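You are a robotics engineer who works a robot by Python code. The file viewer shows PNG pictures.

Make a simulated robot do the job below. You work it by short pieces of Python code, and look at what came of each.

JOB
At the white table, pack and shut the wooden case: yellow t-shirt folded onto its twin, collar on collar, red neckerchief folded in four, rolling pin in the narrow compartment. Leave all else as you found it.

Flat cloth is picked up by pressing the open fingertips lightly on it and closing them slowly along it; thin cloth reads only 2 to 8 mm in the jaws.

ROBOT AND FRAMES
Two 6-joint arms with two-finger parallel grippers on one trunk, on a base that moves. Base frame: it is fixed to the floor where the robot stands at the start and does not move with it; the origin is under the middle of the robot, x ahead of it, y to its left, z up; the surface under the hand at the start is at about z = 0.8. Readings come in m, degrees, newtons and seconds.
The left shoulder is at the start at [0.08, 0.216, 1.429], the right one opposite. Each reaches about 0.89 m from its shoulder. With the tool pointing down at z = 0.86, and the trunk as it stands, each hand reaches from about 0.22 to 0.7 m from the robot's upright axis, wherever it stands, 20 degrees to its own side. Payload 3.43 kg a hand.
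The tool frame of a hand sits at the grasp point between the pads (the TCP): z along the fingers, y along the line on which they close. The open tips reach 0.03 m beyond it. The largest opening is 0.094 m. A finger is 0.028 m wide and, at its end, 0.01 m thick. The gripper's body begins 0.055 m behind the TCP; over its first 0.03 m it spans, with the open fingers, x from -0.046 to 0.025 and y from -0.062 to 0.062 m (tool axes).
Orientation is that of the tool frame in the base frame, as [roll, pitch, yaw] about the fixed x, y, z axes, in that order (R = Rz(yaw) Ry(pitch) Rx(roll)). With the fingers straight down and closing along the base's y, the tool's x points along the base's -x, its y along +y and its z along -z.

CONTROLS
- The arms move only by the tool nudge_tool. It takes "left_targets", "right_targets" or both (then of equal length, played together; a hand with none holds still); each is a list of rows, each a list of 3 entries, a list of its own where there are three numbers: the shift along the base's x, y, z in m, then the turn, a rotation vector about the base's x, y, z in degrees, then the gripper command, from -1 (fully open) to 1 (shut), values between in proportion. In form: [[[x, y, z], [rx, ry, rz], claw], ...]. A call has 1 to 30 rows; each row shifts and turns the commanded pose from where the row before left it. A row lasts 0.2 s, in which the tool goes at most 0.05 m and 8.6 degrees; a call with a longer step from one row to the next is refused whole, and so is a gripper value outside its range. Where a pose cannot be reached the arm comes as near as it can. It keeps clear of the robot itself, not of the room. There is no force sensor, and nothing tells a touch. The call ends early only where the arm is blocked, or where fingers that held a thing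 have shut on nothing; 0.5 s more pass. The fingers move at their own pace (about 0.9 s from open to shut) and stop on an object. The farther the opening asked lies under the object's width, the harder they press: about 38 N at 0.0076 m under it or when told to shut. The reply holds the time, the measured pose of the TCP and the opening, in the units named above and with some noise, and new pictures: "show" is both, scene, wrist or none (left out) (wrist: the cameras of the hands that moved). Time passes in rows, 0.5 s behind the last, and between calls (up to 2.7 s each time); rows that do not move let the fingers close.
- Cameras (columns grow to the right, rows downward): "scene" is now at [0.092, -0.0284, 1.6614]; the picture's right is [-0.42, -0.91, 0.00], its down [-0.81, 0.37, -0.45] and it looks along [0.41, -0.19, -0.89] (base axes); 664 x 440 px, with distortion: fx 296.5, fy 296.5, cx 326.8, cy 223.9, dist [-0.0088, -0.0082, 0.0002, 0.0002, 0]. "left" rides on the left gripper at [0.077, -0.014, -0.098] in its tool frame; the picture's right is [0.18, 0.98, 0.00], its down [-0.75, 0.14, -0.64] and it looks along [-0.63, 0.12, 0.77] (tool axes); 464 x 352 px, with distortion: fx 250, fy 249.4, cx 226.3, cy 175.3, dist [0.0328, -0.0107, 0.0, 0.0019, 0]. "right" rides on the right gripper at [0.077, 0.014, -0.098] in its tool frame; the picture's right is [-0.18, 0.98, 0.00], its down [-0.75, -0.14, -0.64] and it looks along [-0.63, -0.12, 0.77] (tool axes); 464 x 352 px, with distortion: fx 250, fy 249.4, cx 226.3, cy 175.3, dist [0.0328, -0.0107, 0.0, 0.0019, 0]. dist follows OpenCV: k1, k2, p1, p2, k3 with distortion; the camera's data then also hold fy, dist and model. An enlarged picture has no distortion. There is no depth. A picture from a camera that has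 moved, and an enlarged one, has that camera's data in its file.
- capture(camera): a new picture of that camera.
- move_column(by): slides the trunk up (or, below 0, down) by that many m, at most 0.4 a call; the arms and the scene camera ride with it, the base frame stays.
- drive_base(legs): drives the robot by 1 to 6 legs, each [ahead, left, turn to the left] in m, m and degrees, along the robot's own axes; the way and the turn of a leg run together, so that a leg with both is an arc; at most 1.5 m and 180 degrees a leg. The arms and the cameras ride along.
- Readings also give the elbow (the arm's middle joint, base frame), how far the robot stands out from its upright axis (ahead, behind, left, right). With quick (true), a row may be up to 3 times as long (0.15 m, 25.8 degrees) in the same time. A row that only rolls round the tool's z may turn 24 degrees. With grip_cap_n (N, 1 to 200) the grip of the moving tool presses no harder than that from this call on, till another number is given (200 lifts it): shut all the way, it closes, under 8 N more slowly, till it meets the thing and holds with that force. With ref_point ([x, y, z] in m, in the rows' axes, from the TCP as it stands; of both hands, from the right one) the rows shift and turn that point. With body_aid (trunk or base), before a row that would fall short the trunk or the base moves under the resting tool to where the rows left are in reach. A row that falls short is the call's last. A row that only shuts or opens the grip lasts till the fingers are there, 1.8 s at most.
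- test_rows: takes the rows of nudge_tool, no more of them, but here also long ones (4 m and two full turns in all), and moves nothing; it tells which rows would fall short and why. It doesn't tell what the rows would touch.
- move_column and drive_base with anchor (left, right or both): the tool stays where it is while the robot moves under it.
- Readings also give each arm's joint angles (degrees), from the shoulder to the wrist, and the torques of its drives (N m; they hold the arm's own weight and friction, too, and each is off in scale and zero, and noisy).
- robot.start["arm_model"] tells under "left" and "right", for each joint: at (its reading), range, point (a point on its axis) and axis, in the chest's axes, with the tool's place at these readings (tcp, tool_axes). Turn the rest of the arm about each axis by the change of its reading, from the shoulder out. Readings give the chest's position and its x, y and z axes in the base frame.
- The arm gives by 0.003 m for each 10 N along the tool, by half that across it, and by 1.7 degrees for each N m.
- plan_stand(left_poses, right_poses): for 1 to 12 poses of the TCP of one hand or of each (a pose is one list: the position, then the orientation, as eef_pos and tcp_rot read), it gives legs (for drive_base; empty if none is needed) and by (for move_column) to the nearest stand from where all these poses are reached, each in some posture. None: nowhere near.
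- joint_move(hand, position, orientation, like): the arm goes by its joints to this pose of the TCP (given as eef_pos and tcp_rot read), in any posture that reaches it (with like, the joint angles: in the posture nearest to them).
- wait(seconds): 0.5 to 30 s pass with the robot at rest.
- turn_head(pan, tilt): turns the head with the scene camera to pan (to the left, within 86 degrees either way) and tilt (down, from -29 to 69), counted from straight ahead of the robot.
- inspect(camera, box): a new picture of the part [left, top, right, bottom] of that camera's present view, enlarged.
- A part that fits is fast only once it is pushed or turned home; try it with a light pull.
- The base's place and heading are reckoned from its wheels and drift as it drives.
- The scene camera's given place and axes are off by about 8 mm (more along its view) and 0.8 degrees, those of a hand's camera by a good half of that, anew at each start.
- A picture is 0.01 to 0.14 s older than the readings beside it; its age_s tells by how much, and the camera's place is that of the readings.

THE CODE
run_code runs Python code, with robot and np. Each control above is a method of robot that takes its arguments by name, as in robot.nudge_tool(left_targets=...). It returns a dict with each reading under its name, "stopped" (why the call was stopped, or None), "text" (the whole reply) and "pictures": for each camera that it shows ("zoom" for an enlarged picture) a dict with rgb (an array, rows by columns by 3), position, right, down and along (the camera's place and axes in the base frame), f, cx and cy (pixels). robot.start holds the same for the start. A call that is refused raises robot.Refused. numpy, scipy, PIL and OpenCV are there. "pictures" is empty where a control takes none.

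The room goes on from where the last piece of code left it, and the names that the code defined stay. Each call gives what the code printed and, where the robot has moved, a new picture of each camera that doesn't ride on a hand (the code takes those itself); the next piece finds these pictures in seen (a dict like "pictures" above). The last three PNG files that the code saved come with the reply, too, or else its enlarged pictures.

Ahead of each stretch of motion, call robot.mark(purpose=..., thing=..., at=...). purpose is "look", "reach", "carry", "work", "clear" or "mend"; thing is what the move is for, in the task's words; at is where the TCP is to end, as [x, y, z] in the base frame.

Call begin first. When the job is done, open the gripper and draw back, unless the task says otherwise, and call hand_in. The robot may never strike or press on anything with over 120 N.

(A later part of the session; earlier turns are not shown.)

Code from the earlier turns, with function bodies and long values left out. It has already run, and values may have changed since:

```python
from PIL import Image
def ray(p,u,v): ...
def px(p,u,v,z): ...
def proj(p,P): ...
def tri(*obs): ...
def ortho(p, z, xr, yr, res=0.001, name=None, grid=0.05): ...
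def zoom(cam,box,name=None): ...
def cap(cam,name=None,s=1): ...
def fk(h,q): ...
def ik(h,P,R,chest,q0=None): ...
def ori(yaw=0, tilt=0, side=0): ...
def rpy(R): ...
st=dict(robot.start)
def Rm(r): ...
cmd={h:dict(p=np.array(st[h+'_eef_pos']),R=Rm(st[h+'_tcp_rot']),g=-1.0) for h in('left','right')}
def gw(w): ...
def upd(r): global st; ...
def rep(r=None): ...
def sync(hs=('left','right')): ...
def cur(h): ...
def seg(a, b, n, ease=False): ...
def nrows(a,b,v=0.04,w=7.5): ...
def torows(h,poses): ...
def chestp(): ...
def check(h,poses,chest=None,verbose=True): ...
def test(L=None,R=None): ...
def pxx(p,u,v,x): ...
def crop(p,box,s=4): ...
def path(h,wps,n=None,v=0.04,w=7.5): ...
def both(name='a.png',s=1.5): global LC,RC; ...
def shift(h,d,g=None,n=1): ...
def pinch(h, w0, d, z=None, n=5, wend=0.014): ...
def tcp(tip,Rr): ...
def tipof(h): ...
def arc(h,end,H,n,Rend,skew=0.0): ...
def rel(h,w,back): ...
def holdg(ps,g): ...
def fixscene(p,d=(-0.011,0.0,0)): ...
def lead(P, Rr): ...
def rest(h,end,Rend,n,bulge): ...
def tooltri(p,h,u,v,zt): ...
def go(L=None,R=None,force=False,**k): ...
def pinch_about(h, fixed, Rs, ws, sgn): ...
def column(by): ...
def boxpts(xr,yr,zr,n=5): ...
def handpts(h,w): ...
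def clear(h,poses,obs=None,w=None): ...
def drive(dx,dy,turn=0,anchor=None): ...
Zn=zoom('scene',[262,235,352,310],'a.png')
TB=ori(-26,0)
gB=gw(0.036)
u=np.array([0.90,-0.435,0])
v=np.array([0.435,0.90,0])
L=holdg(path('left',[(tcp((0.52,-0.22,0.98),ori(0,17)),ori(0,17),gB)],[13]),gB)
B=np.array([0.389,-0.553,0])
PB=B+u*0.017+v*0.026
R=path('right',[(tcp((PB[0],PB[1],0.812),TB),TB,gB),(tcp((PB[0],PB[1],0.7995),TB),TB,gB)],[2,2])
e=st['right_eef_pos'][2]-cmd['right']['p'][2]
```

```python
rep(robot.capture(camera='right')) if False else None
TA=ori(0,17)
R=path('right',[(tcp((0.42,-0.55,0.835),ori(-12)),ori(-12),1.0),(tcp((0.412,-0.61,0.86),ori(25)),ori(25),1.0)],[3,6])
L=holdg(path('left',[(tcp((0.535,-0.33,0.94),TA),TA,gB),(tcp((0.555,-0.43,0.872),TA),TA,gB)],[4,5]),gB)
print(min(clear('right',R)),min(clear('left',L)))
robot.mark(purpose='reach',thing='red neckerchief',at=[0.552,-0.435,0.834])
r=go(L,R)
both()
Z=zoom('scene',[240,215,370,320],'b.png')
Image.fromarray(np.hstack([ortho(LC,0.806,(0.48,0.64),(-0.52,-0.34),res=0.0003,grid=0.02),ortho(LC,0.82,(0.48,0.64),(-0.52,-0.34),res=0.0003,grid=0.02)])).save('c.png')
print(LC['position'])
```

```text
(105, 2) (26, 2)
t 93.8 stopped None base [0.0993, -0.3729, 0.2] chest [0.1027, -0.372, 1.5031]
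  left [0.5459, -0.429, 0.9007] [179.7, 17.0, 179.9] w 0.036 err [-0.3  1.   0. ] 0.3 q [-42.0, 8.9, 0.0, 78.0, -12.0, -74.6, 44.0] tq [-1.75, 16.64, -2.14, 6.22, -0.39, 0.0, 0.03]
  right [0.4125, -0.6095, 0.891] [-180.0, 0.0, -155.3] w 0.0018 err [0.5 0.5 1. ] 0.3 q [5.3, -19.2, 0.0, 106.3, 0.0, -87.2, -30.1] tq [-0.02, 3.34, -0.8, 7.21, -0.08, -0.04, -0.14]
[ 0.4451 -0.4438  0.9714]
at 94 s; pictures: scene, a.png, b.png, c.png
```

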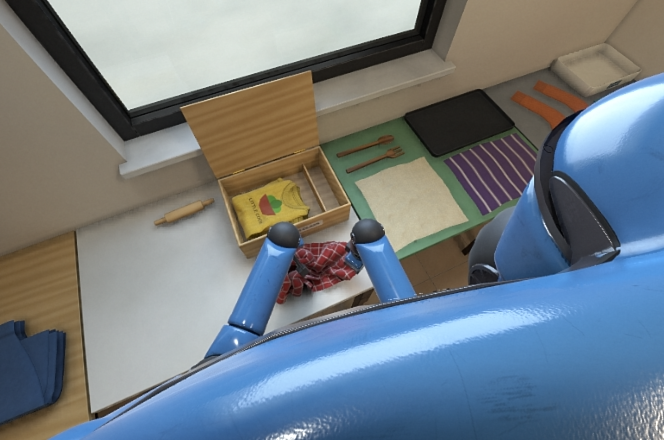

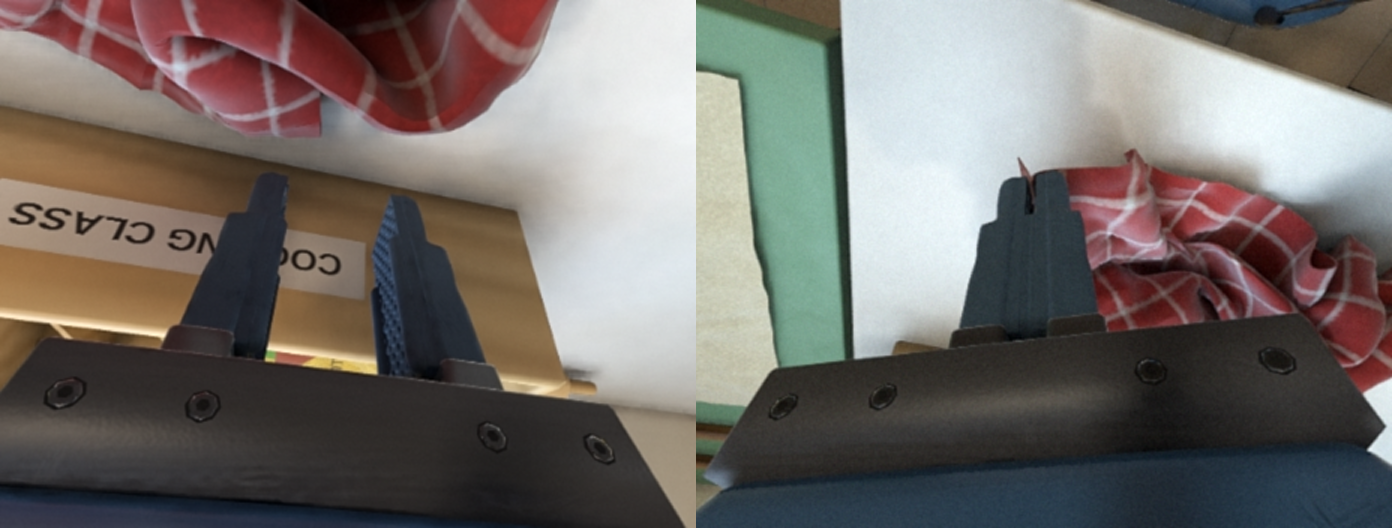

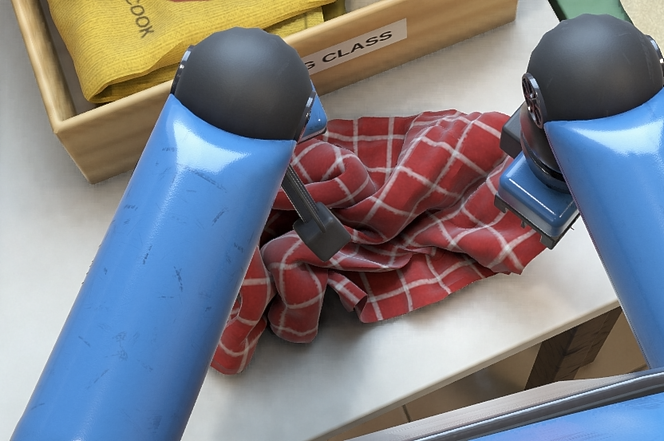

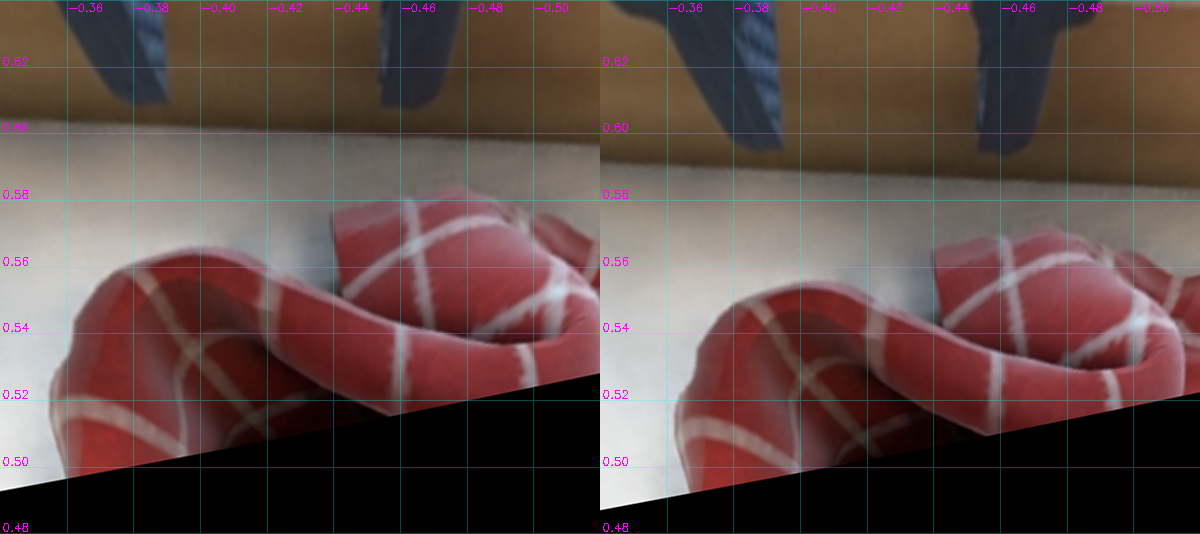

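```python
gA=gw(0.032)
L=holdg(path('left',[(tcp((0.561,-0.462,0.845),TA),TA,gA),(tcp((0.562,-0.463,0.818),TA),TA,gA),(tcp((0.562,-0.463,0.8035),TA),TA,gA)],[2,2,2]),gA)
print(min(clear('left',L)))
robot.mark(purpose='reach',thing='red neckerchief',at=[0.553,-0.475,0.833])
r=go(L)
both()
print('tip',np.array(st['left_eef_pos'])+0.03*Rm(st['left_tcp_rot'])[:,2])
```

```text
(13, 2)
t 95.4 stopped None base [0.0993, -0.3729, 0.2] chest [0.1023, -0.3722, 1.5031]
  left [0.5535, -0.4621, 0.8338] [179.7, 17.1, 179.9] w 0.032 err [0.3 0.9 1.6] 0.3 q [-44.5, 18.4, 0.0, 52.1, -14.1, -59.1, 50.7] tq [-0.78, 18.58, -1.55, 4.27, -0.35, -0.11, 0.24]
  right [0.4122, -0.6093, 0.8909] [180.0, 0.0, -154.8] w 0.0018 err [0.2 0.7 0.9] 0.2 q [5.2, -19.2, 0.0, 106.3, 0.0, -87.1, -30.5] tq [0.34, 3.16, -0.89, 7.27, -0.03, -0.03, -0.18]
tip [ 0.56232135 -0.46195832  0.8051266 ]
at 95 s; pictures: scene, a.png
```

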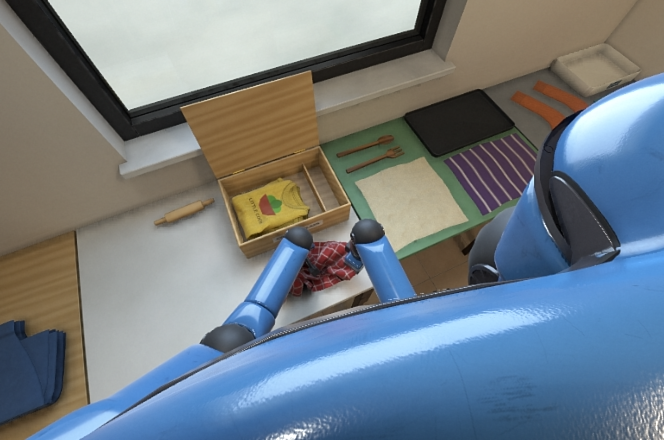

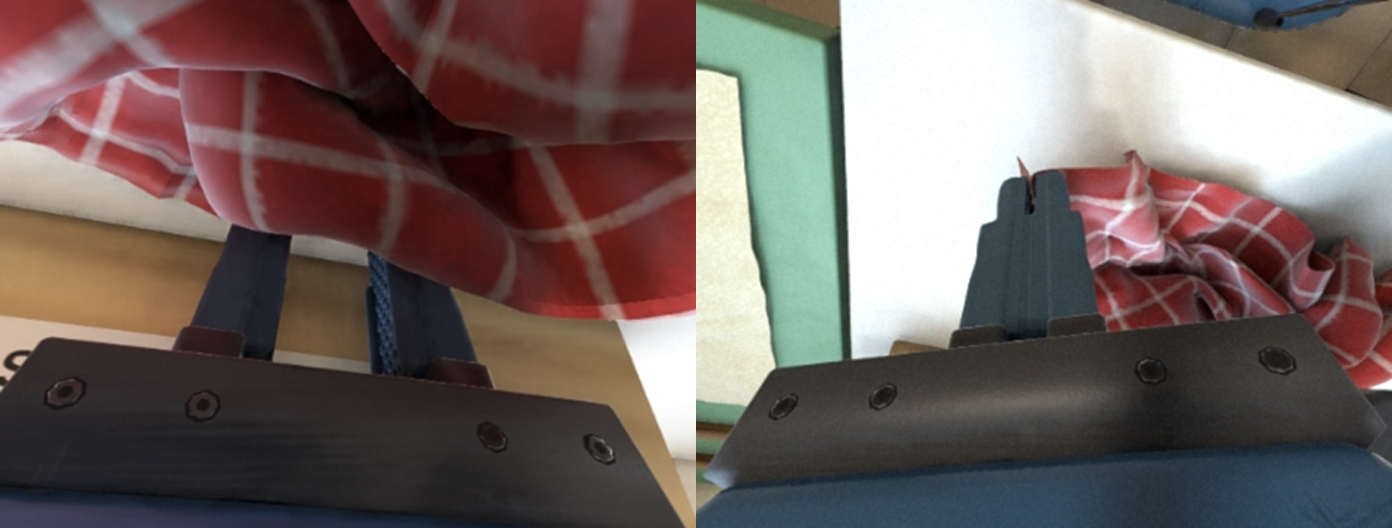

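```python
r=go(pinch('left',0.032,[0,-1,0],0.8318,n=4))
if st['left_width']>0.0008:
    L=path('left',[(tcp((0.555,-0.465,0.86),TA),TA,1.0),(tcp((0.53,-0.42,0.92),ori(0,22)),ori(0,22),1.0)],[2,3])
    R=path('right',[(tcp((0.43,-0.625,0.90),ori(55,5)),ori(55,5),1.0)],[5])
    robot.mark(purpose='work',thing='red neckerchief',at=L[-1][0].tolist())
    r=go(L,R)
both()
Z=zoom('scene',[220,200,380,320],'b.png')
```

```text
t 96.9 stopped None base [0.0993, -0.3729, 0.2] chest [0.1023, -0.372, 1.503]
  left [0.5532, -0.4752, 0.8339] [179.8, 17.1, 179.9] w 0.0047 err [-0.   1.3  2.1] 0.2 q [-45.7, 20.4, 0.0, 49.0, -14.5, -58.3, 52.2] tq [-2.29, 18.63, -1.59, 4.0, -0.16, -0.11, 0.2]
  right [0.4123, -0.6092, 0.8908] [180.0, 0.0, -154.8] w 0.0018 err [0.3 0.8 0.8] 0.2 q [5.2, -19.2, 0.0, 106.3, 0.0, -87.1, -30.5] tq [0.38, 2.86, -0.78, 7.49, -0.02, -0.09, -0.18]
t 98.5 stopped None base [0.0993, -0.3728, 0.2] chest [0.1026, -0.3722, 1.5031]
  left [0.518, -0.419, 0.9486] [179.7, 22.0, 179.9] w 0.0022 err [-0.8  1.   0.8] 0.3 q [-45.4, 1.9, 0.0, 94.1, -15.9, -80.8, 45.9] tq [-1.83, 14.9, -1.7, 5.7, -0.73, -0.08, 0.1]
  right [0.4277, -0.6244, 0.931] [-175.6, 2.7, -125.0] w 0.0018 err [0.3 0.6 1.1] 0.4 q [8.7, -20.0, 0.0, 114.1, 0.5, -88.9, -63.8] tq [0.16, 3.39, -0.8, 7.33, -0.1, 0.09, -0.14]
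at 99 s; pictures: scene, a.png, b.png
```

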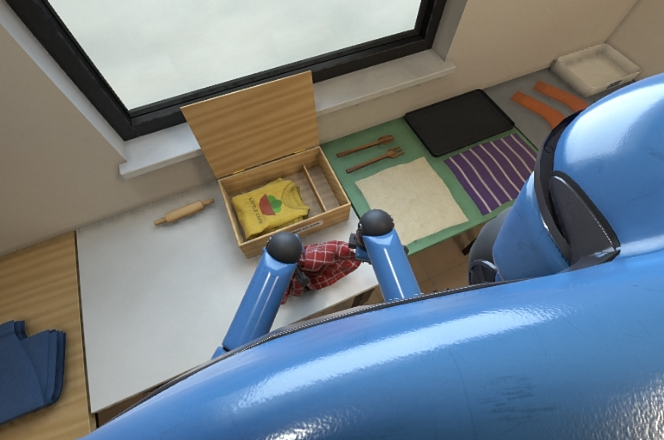

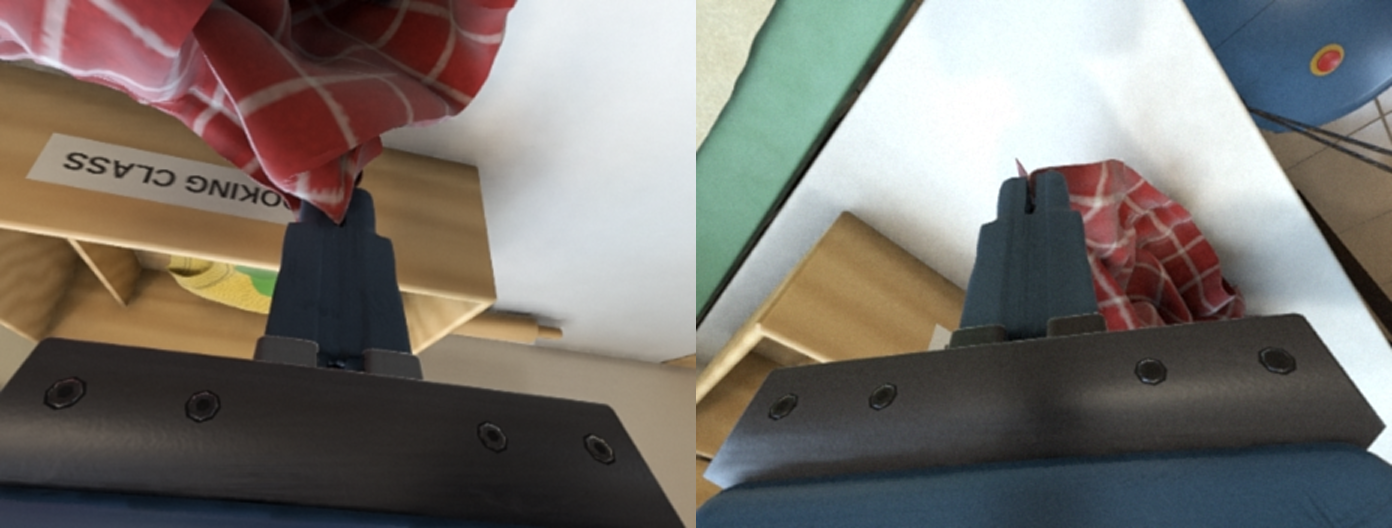

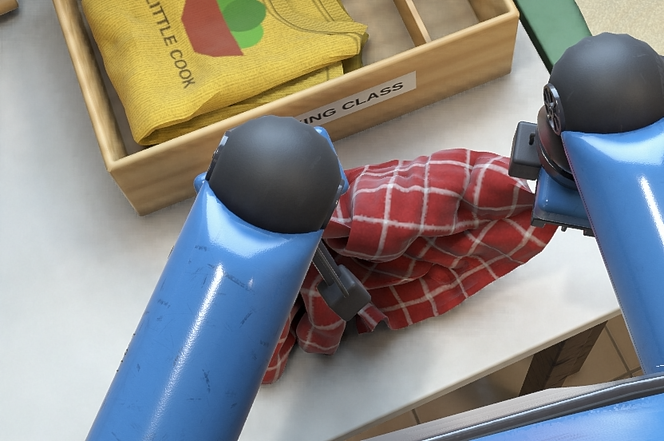

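```python
L=path('left',[(tcp((0.51,-0.33,1.0),ori(0,32)),ori(0,32),1.0),(tcp((0.49,-0.238,1.09),ori(0,42)),ori(0,42),1.0)],[5,6])
R=path('right',[(tcp((0.46,-0.575,0.99),ori(75,22)),ori(75,22),1.0),(tcp((0.49,-0.508,1.09),ori(90,42)),ori(90,42),1.0)],[5,6])
robot.mark(purpose='work',thing='red neckerchief',at=L[-1][0].tolist())
r=go(L,R)
both()
Z=zoom('scene',[150,170,380,340],'b.png')
```

```text
t 101.2 stopped None base [0.0993, -0.3729, 0.2] chest [0.1022, -0.3718, 1.503]
  left [0.4695, -0.2368, 1.1129] [-179.9, 42.0, -179.8] w 0.0022 err [-0.4  1.2  0.6] 0.2 q [-28.1, -27.3, 0.0, 142.4, -18.9, -77.5, 26.1] tq [-0.68, 1.78, -2.09, 6.4, -0.73, 0.28, 0.19]
  right [0.47, -0.5065, 1.1129] [-138.0, 0.0, -90.0] w 0.0018 err [0.1 1.5 0.6] 0.0 q [-28.4, -27.0, 0.0, 142.2, -19.0, -77.5, -64.0] tq [0.08, 1.08, -0.84, 8.29, -0.5, 0.78, -0.16]
at 102 s; pictures: scene, a.png, b.png
```

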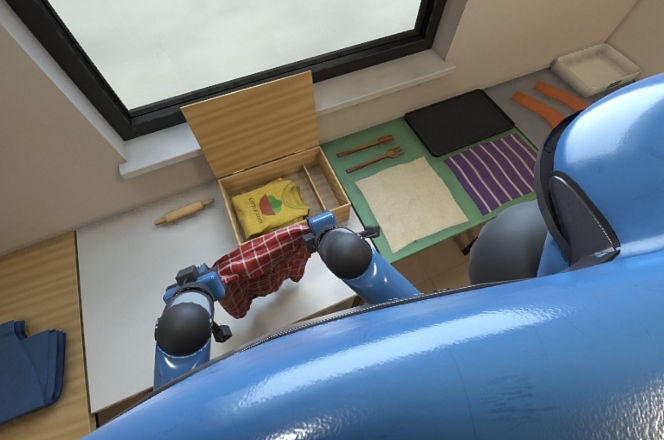

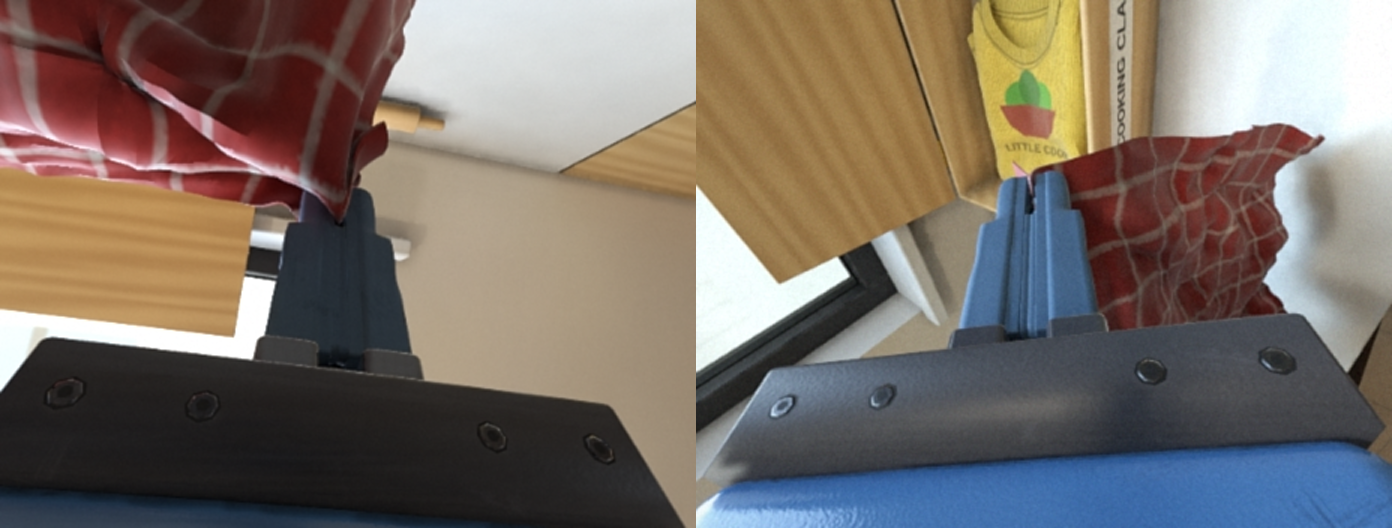

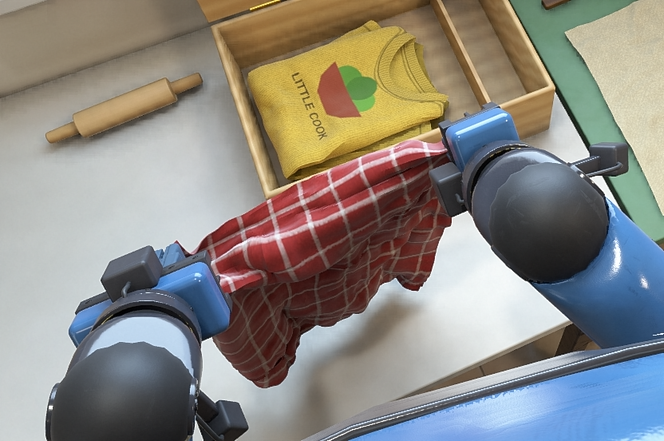

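```python
Za=zoom('scene',[205,215,325,325],'a.png')
Zr=zoom('right',[200,50,464,250],'c.png')
Zl=zoom('left',[0,0,290,200],'b.png')
print(tri((RC,(1325-696)/1.5,137/1.5),(fixscene(Z),418,290)))
print(proj(fixscene(Za),tipof('left')),proj(fixscene(Za),tipof('right')))
```

```text
(array([ 0.4457, -0.4286,  0.8327]), [0.0071, 0.0071])
[ 91.44170778 221.27295549] [527.62731662  42.27721019]
at 103 s; pictures: a.png, c.png, b.png
```

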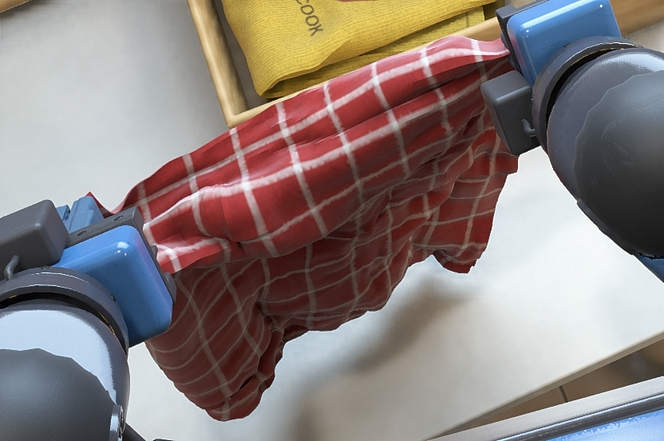

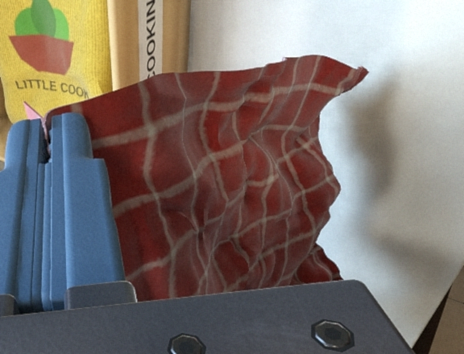

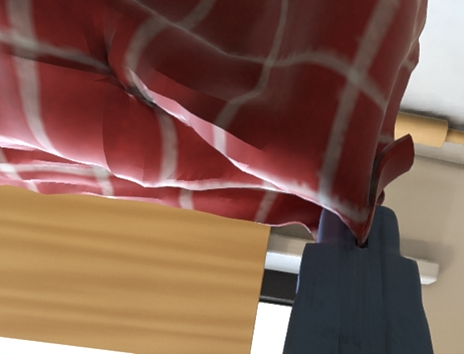

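```python
robot.mark(purpose='carry',thing='red neckerchief',at=[0.33,0.065,1.11])
drive(-0.14,0.30)
both()
Z=zoom('scene',[170,170,400,340],'b.png')
```

```text
t 106.5 stopped None base [-0.0274, -0.0721, -0.6] chest [-0.028, -0.0738, 1.5031]
  left [0.34, 0.0593, 1.1127] [180.0, 41.9, 179.7] w 0.0022 err [0. 0. 0.] 0.0 q [-28.2, -27.2, 0.0, 142.4, -19.0, -77.5, 26.2] tq [-1.81, 2.44, -1.55, 5.49, -0.84, 0.28, 0.19]
  right [0.3384, -0.2102, 1.1125] [-138.0, 0.1, -90.4] w 0.0018 err [0. 0. 0.] 0.0 q [-28.4, -27.1, 0.0, 142.3, -19.0, -77.5, -63.9] tq [0.67, 0.86, -0.84, 8.05, -0.33, 0.77, -0.23]
at 107 s; pictures: scene, a.png, b.png
```

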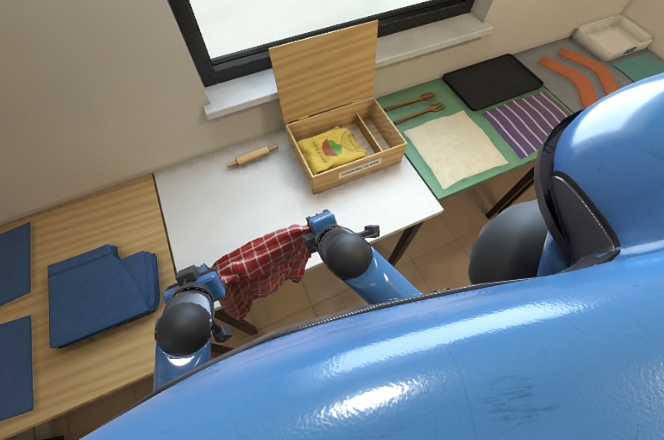

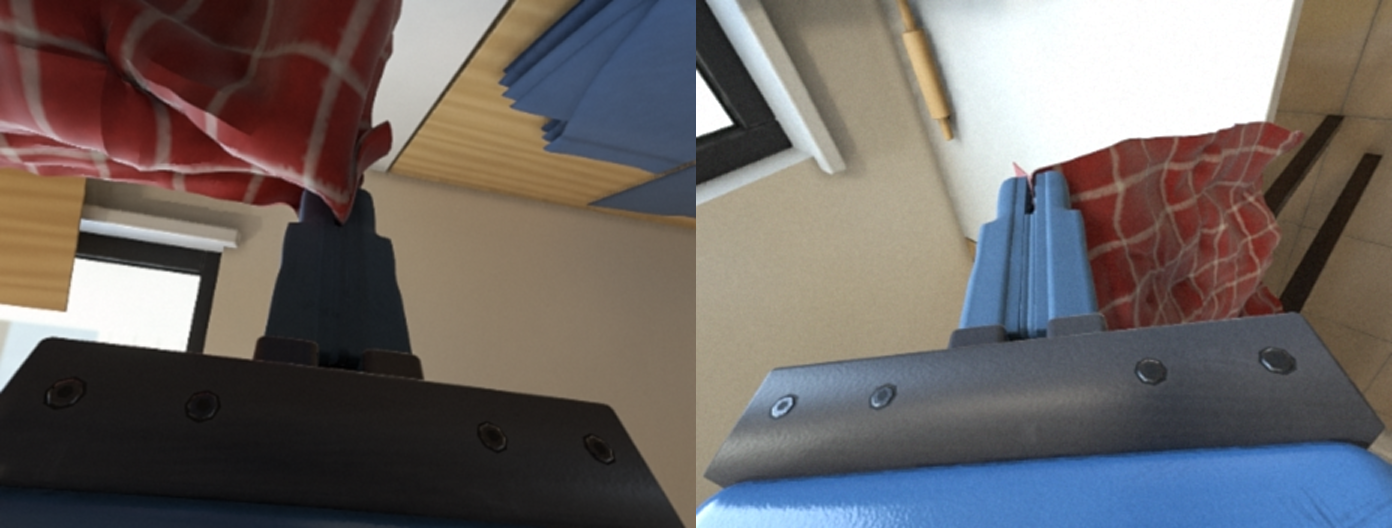

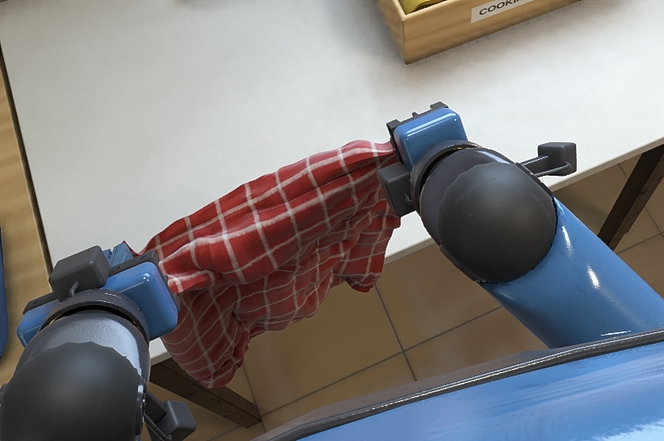

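```python
Zf=fixscene(Z)
print('case corner',px(Zf,408,63,0.801),'table edge',px(Zf,560,186,0.801),px(Zf,400,251,0.801))
robot.mark(purpose='work',thing='red neckerchief',at=[0.705,0.08,0.88])
column(-0.10)
sync()
for h in cmd: cmd[h]['g']=1.0
WP=[(0.375,0.93,38),(0.43,0.875,32),(0.55,0.855,28),(0.715,0.85,28)]
yl,yr=0.078,-0.192
L=path('left',[(tcp((x+0.012,yl-0.01*(i==0),z),ori(0,t)),ori(0,t),1.0) for i,(x,z,t) in enumerate(WP)],[3,3,4,6])
R=path('right',[(tcp((x,yr-0.01*(i==0),z),ori(90,t)),ori(90,t),1.0) for i,(x,z,t) in enumerate(WP)],[3,3,4,6])
print(min(clear('right',R)))
r=go(L,R)
both()
Z=zoom('scene',[140,130,380,320],'b.png')
ortho(fixscene(Z),0.805,(0.34,0.8),(-0.32,0.2),res=0.0006,name='c.png');
```

```text
case corner [ 0.6136326  -0.31291294  0.801     ] table edge [ 0.35103163 -0.41695685  0.801     ] [ 0.35902311 -0.18790409  0.801     ]
t 109.4 stopped None base [-0.0276, -0.0716, -0.6] chest [-0.0286, -0.0716, 1.4035]
  left [0.3399, 0.0608, 1.0132] [-179.9, 41.9, 179.8] w 0.0022 err [-0.1  1.5  0.5] 0.1 q [-28.2, -27.2, 0.0, 142.3, -18.9, -77.5, 26.2] tq [-2.23, 1.36, -1.86, 6.19, -0.79, 0.34, 0.11]
  right [0.3383, -0.2083, 1.0132] [-138.0, 0.0, -90.4] w 0.0018 err [-0.1  1.9  0.7] 0.1 q [-28.4, -27.0, 0.0, 142.2, -19.0, -77.5, -63.9] tq [0.19, 0.75, -0.8, 7.73, -0.48, 0.8, -0.15]
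(28, 0)
t 113.3 stopped None base [-0.0275, -0.0716, -0.6] chest [-0.0284, -0.0716, 1.4035]
  left [0.7133, 0.0781, 0.8769] [179.9, 28.0, -180.0] w 0.0022 err [0.4 0.1 0.4] 0.1 q [-6.2, 40.0, 0.0, 40.0, -4.0, -52.2, 8.3] tq [-0.9, 29.2, -1.84, 5.82, -0.42, 0.08, 0.1]
  right [0.7012, -0.1927, 0.8762] [-151.8, 0.0, -90.2] w 0.0018 err [ 0.3 -0.7 -0.3] 0.3 q [-10.2, 38.5, 0.0, 42.5, -5.9, -53.3, -77.7] tq [0.24, 19.67, -0.77, 8.04, -0.22, 0.4, -0.14]
at 113 s; pictures: scene, a.png, b.png, c.png
```

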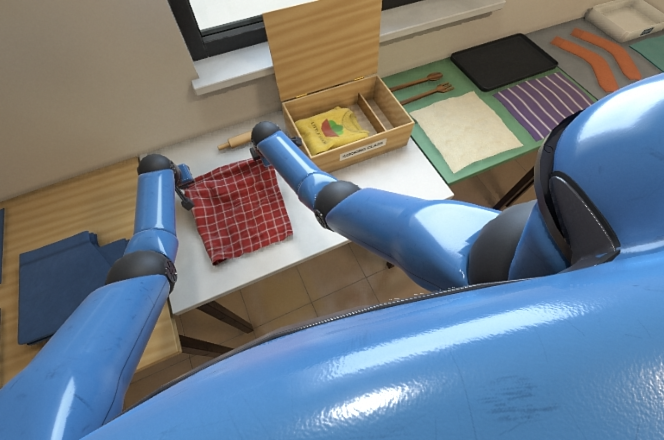

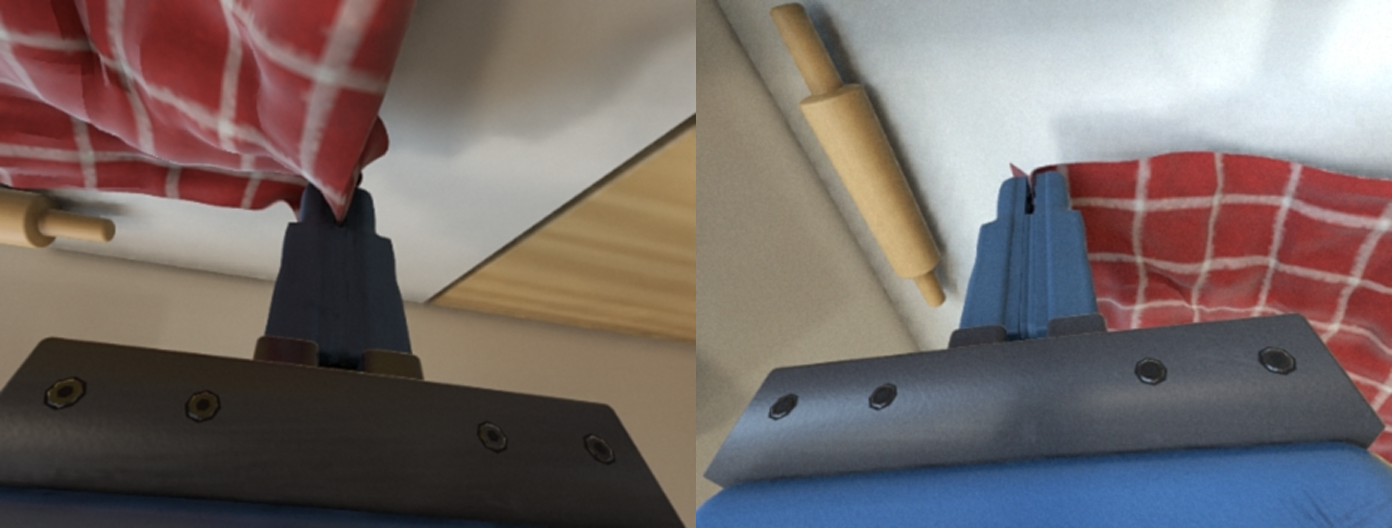

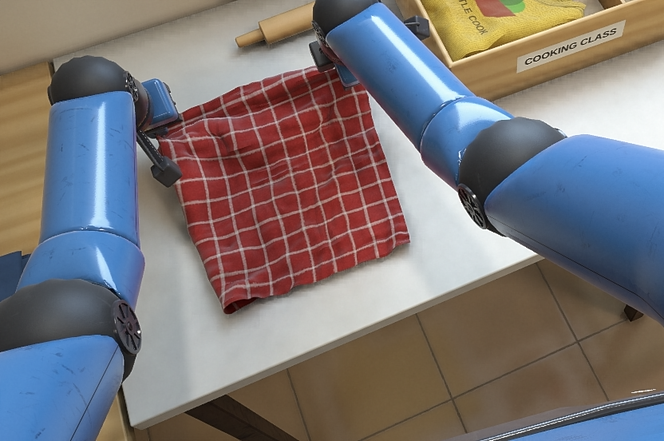

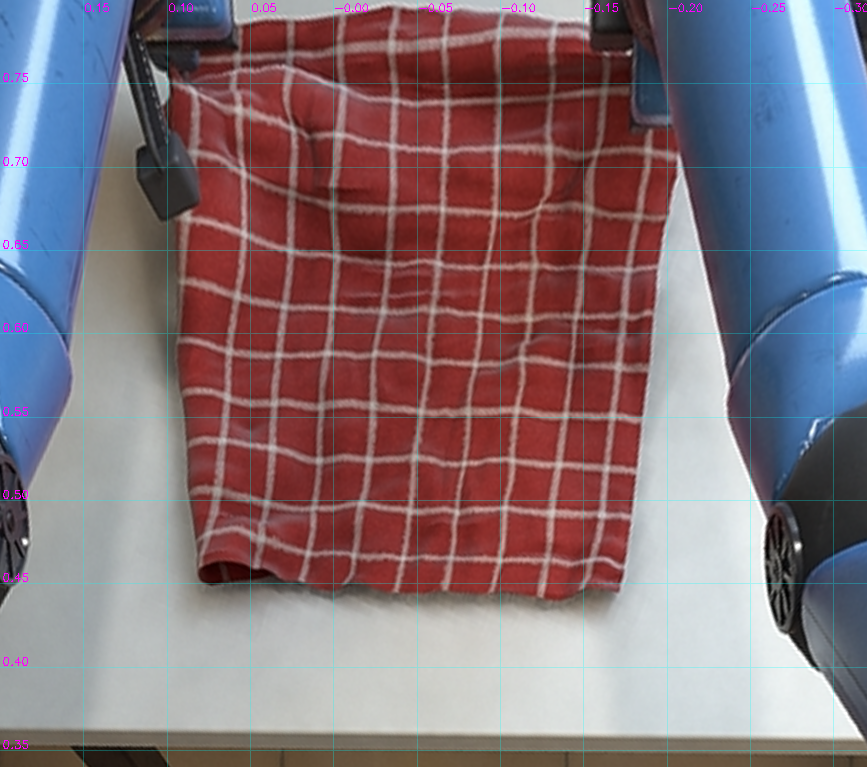

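```python
robot.mark(purpose='mend',thing='red neckerchief',at=[0.70,0.10,0.835])
drive(0.11,0.0,anchor='both')
for h in cmd: cmd[h]['g']=1.0
print(tipof('left'),tipof('right'))
T=ori(0,18)
L=path('left',[(tcp((0.732,0.080,0.825),ori(0,22)),ori(0,22),1.0),(tcp((0.735,0.080,0.8045),T),T,1.0)],[2,3])
ws=[0.014,0.022,0.030,0.038,0.046]
L+=pinch_about('left',(0.735,0.078,0.8045),[T]*5,ws,-1)
R=path('right',[(tcp((0.715,-0.190,0.828),ori(90,22)),ori(90,22),1.0)],[5])
print(min(clear('right',R)))
r=go(L,R)
both()
```

```text
t 116.6 stopped None base [0.0852, -0.0718, -0.6] chest [0.0829, -0.0714, 1.4035]
  left [0.7149, 0.075, 0.8767] [179.9, 28.1, 179.8] w 0.0022 err [0. 0. 0.] 0.0 q [-7.8, 16.5, 0.0, 78.6, -4.3, -67.3, 9.0] tq [-1.31, 21.42, -1.64, 5.39, -0.26, 0.15, 0.13]
  right [0.7017, -0.1948, 0.8763] [-151.8, 0.0, -90.4] w 0.0018 err [0. 0. 0.] 0.0 q [-12.7, 15.9, 0.0, 79.3, -6.3, -67.7, -76.7] tq [0.09, 14.04, -0.88, 8.37, -0.24, 0.49, -0.16]
[0.72903043 0.07500304 0.85023623] [ 0.71587618 -0.19489897  0.8498609 ]
(20, 0)
t 119.1 stopped None base [0.0853, -0.0718, -0.6] chest [0.0831, -0.0715, 1.4035]
  left [0.7264, 0.1003, 0.834] [180.0, 18.1, 179.9] w 0.0457 err [ 0.7 -0.7  1. ] 0.1 q [-4.2, 24.6, 0.0, 61.1, -1.6, -67.6, 5.2] tq [-0.06, 20.93, -1.35, 4.19, -0.61, -0.22, 0.11]
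  right [0.7038, -0.1894, 0.8557] [-158.1, 0.1, -90.1] w 0.0018 err [ 0.   0.6 -0.1] 0.2 q [-12.6, 20.0, 0.0, 71.3, -4.6, -69.9, -77.2] tq [0.85, 15.3, -0.83, 7.84, -0.33, 0.31, -0.19]
at 119 s; pictures: scene, a.png
```

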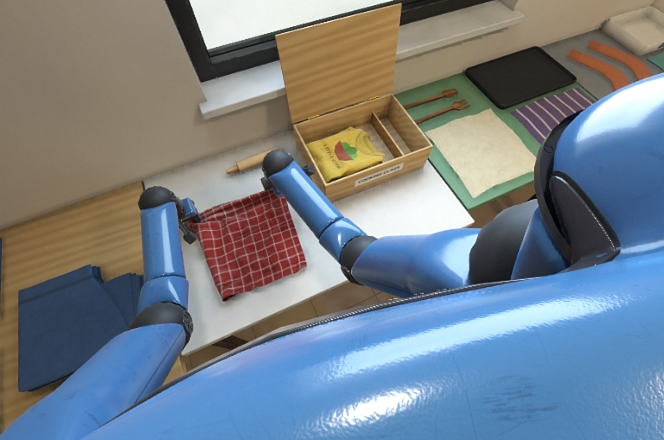

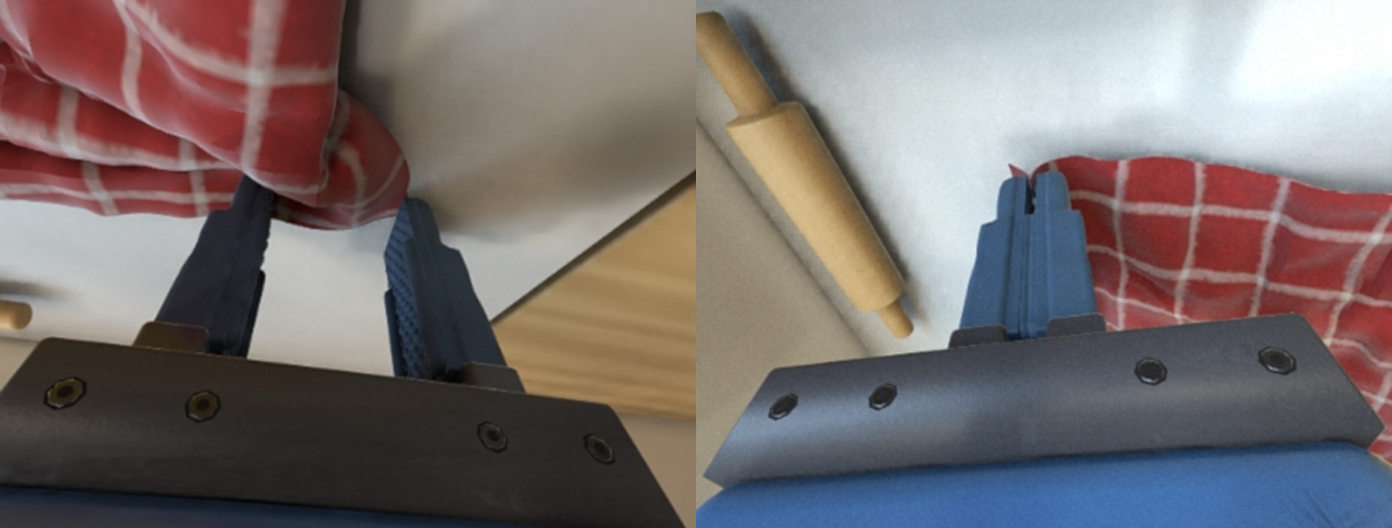

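```python
gA=gw(0.036)
L=holdg(path('left',[(tcp((0.74,0.102,0.845),ori(-8,15)),ori(-8,15),gA),(tcp((0.715,0.11,0.875),ori(-90,0)),ori(-90,0),gA)],[2,11]),gw(0.046))
L[-3:]=holdg(L[-3:],gA)
r=go(L)
both()
Z=zoom('scene',[160,180,260,270],'b.png')
Image.fromarray(np.hstack([ortho(LC,0.806,(0.62,0.8),(0.0,0.18),res=0.0003,grid=0.02),ortho(fixscene(Z),0.806,(0.62,0.8),(0.0,0.18),res=0.0003,grid=0.02)])).save('c.png')
```

```text
t 122.0 stopped None base [0.0853, -0.0718, -0.6] chest [0.0834, -0.0716, 1.4035]
  left [0.7153, 0.1103, 0.905] [-179.9, 0.0, 89.8] w 0.0356 err [0.3 0.3 0. ] 0.2 q [-2.7, 33.6, 0.0, 61.0, 0.0, -94.6, -86.8] tq [-2.39, 28.08, -2.1, 6.17, -0.13, -0.3, 0.21]
  right [0.7039, -0.1897, 0.8556] [-158.1, 0.1, -90.1] w 0.0018 err [ 0.1  0.3 -0.2] 0.2 q [-12.6, 20.0, 0.0, 71.3, -4.7, -69.9, -77.2] tq [0.5, 15.38, -0.83, 7.85, -0.12, 0.38, -0.17]
at 122 s; pictures: scene, a.png, b.png, c.png
```

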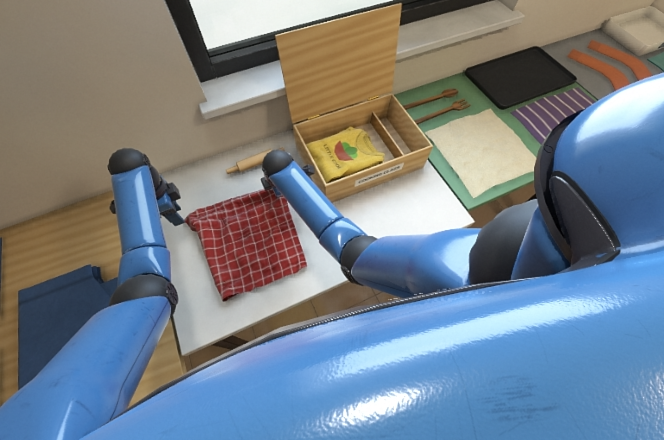

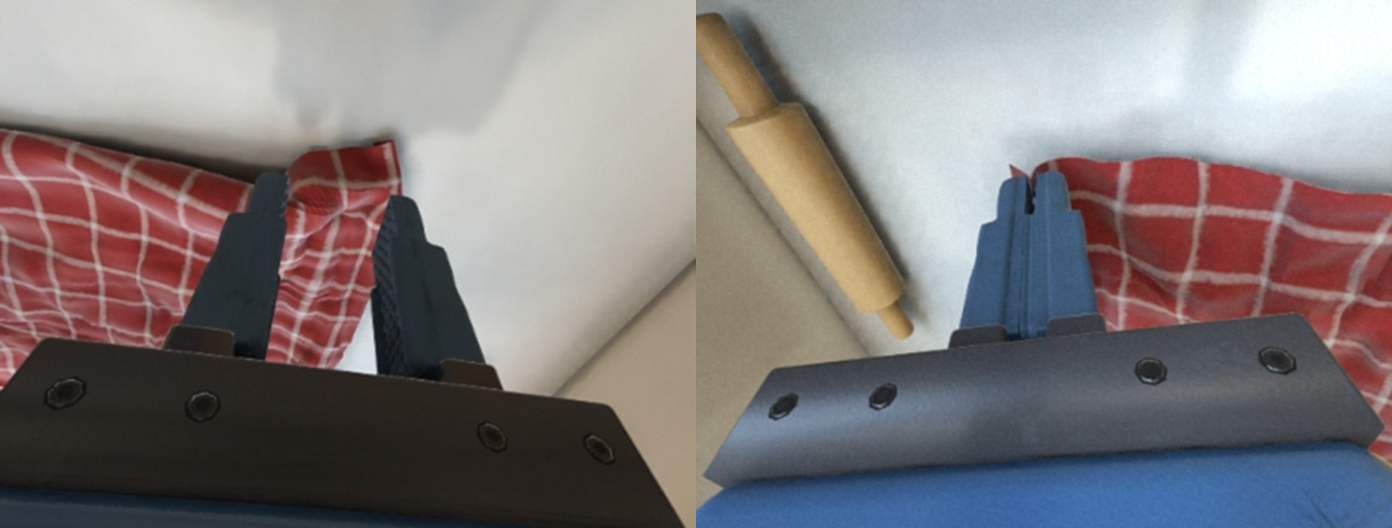

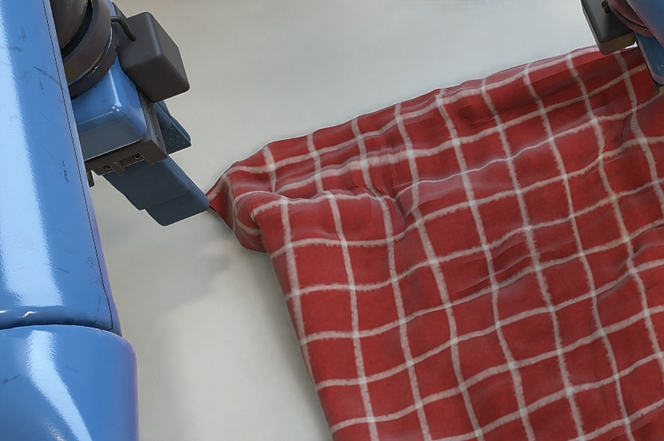

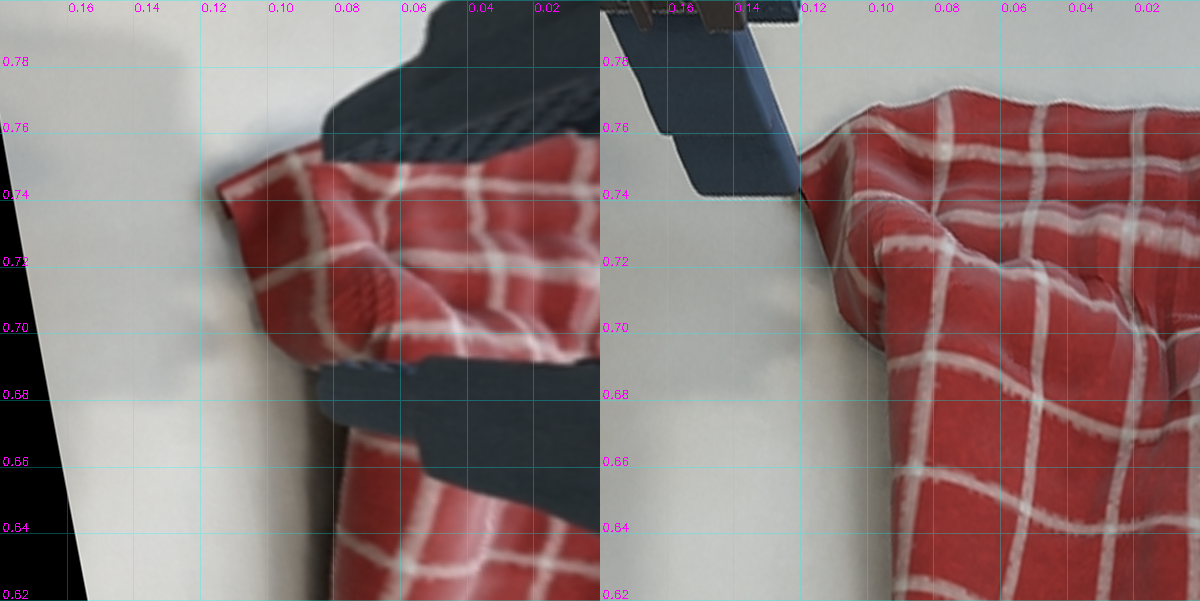

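```python
T=ori(-73,0);gA=gw(0.036);dA=-T[:,1]
L=holdg(path('left',[(tcp((0.726,0.101,0.835),T),T,gA),(tcp((0.7265,0.100,0.812),T),T,gA),(tcp((0.7265,0.100,0.7993),T),T,gA)],[3,2,2]),gA)
robot.mark(purpose='mend',thing='red neckerchief',at=[0.712,0.095,0.83])
r=go(L)
both('b.png')
e=st['left_eef_pos'][2]-cmd['left']['p'][2]
if 0.001<e<0.005:
    r=go(pinch('left',0.036,dA))
    both()
```

```text
t 124.0 stopped None base [0.0853, -0.0718, -0.6] chest [0.0827, -0.0716, 1.4036]
  left [0.7273, 0.0999, 0.8316] [180.0, 0.0, 106.7] w 0.0356 err [ 0.8 -0.1  2.3] 0.3 q [-3.7, 41.2, 0.0, 33.6, 0.0, -74.8, -68.9] tq [-1.72, 26.25, -1.61, 3.65, -0.31, 0.05, 0.1]
  right [0.7035, -0.1898, 0.8558] [-158.1, 0.1, -90.1] w 0.0018 err [-0.3  0.2 -0. ] 0.2 q [-12.6, 20.0, 0.0, 71.3, -4.7, -69.9, -77.2] tq [0.3, 15.6, -0.71, 7.9, -0.15, 0.37, -0.17]
t 125.7 stopped None base [0.0854, -0.0718, -0.6] chest [0.0832, -0.0715, 1.4035]
  left [0.7132, 0.0953, 0.8317] [179.8, -0.1, 106.9] w 0.0018 err [ 1.5 -0.2  2.4] 0.2 q [-4.3, 36.3, 0.0, 42.7, -0.1, -78.9, -68.1] tq [-0.86, 24.0, -2.19, 3.97, -0.16, -0.42, 0.14]
  right [0.7038, -0.1897, 0.8557] [-158.1, 0.1, -90.1] w 0.0018 err [ 0.   0.3 -0.1] 0.2 q [-12.6, 20.0, 0.0, 71.3, -4.7, -69.9, -77.2] tq [0.38, 15.49, -0.83, 8.05, -0.12, 0.36, -0.17]
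at 126 s; pictures: scene, b.png, a.png
```

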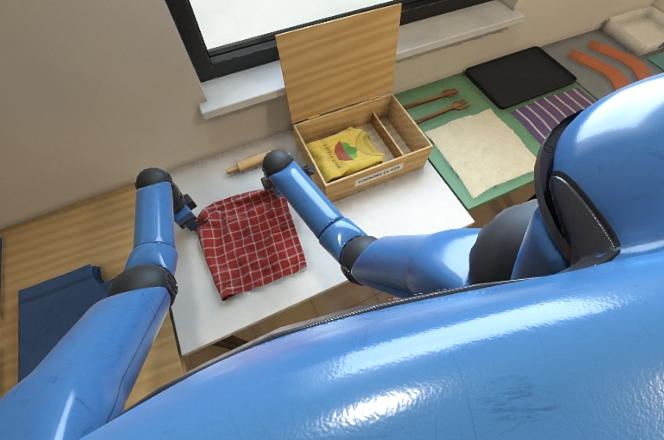

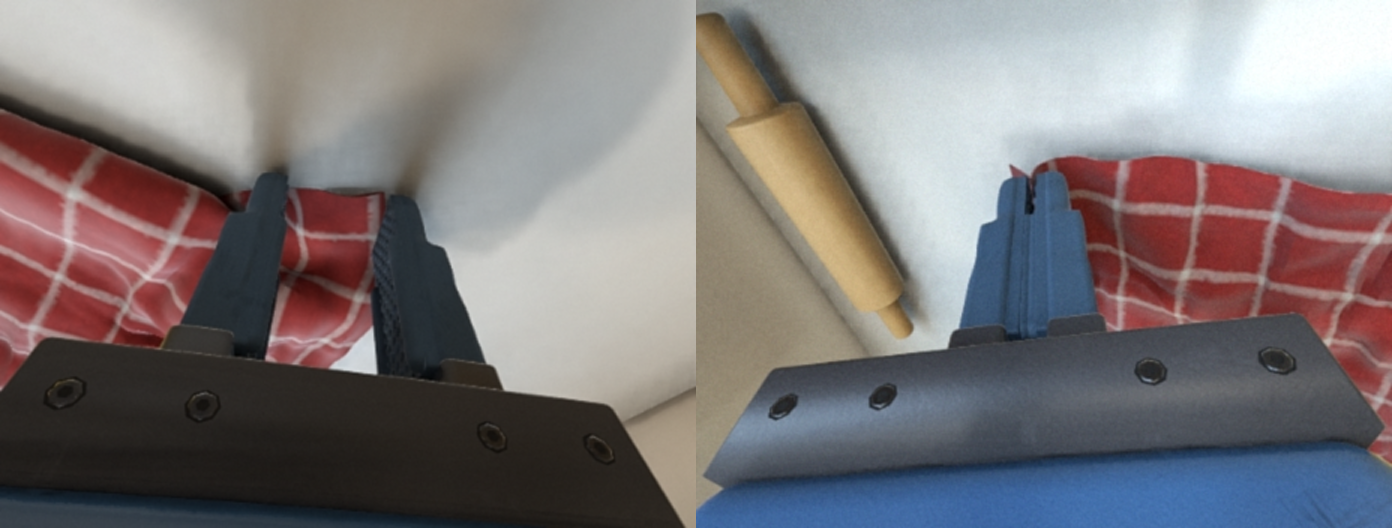

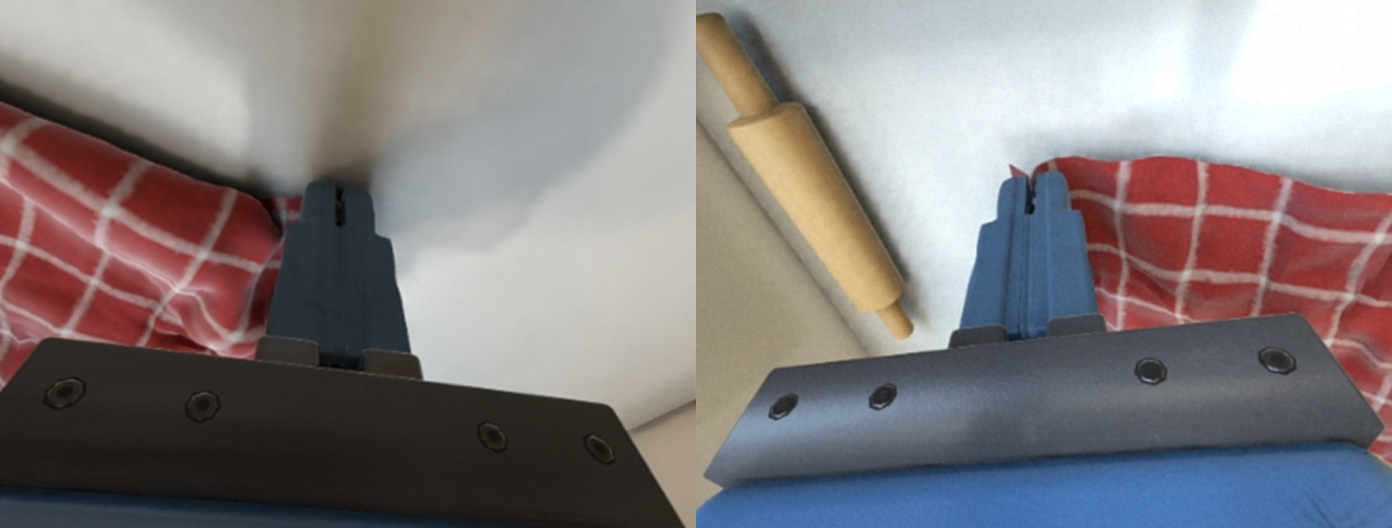

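```python
robot.mark(purpose='mend',thing='red neckerchief',at=[0.47,0.10,1.14])
column(0.10)
yl,yr=0.102,-0.193
WP=[(0.66,1.0,25),(0.56,1.09,42),(0.485,1.12,50)]
L=path('left',[(tcp((x,yl,z),ori(-85 if i==0 else -90,t)),ori(-85 if i==0 else -90,t),1.0) for i,(x,z,t) in enumerate(WP)],[4,4,3])
R=path('right',[(tcp((x,yr,z),ori(90,t+3*(i==0))),ori(90,t+3*(i==0)),1.0) for i,(x,z,t) in enumerate(WP)],[4,4,3])
r=go(L,R)
both()
Z=zoom('scene',[190,190,340,340],'b.png')
```

```text
t 127.5 stopped None base [0.0853, -0.0718, -0.6] chest [0.084, -0.0715, 1.5033]
  left [0.7125, 0.0955, 0.929] [-179.9, -0.2, 106.8] w 0.0018 err [ 0.8  0.  -0.3] 0.3 q [-4.3, 36.3, 0.0, 42.3, -0.1, -78.7, -68.1] tq [-1.6, 26.68, -2.15, 6.03, -0.26, -0.34, 0.13]
  right [0.7047, -0.1897, 0.9553] [-158.1, 0.1, -90.1] w 0.0018 err [ 0.9  0.3 -0.5] 0.2 q [-12.6, 20.1, 0.0, 71.2, -4.7, -69.9, -77.2] tq [0.23, 15.29, -0.82, 8.17, -0.09, 0.29, -0.22]
t 130.6 stopped None base [0.0853, -0.0718, -0.6] chest [0.0839, -0.0714, 1.5032]
  left [0.4626, 0.1015, 1.1397] [129.9, 0.0, 90.0] w 0.0018 err [ 0.6 -0.5  0.4] 0.1 q [-16.0, -31.9, 0.0, 145.9, -13.9, -65.8, -73.4] tq [-1.13, 0.85, -1.59, 6.24, -0.46, 0.39, 0.18]
  right [0.462, -0.1925, 1.14] [-130.3, -0.1, -90.0] w 0.0018 err [-0.   0.5  0.7] 0.3 q [-34.2, -26.2, 0.0, 143.1, -26.0, -74.1, -59.3] tq [0.8, 1.76, -0.91, 7.75, -0.43, 0.71, -0.22]
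at 131 s; pictures: scene, a.png, b.png
```

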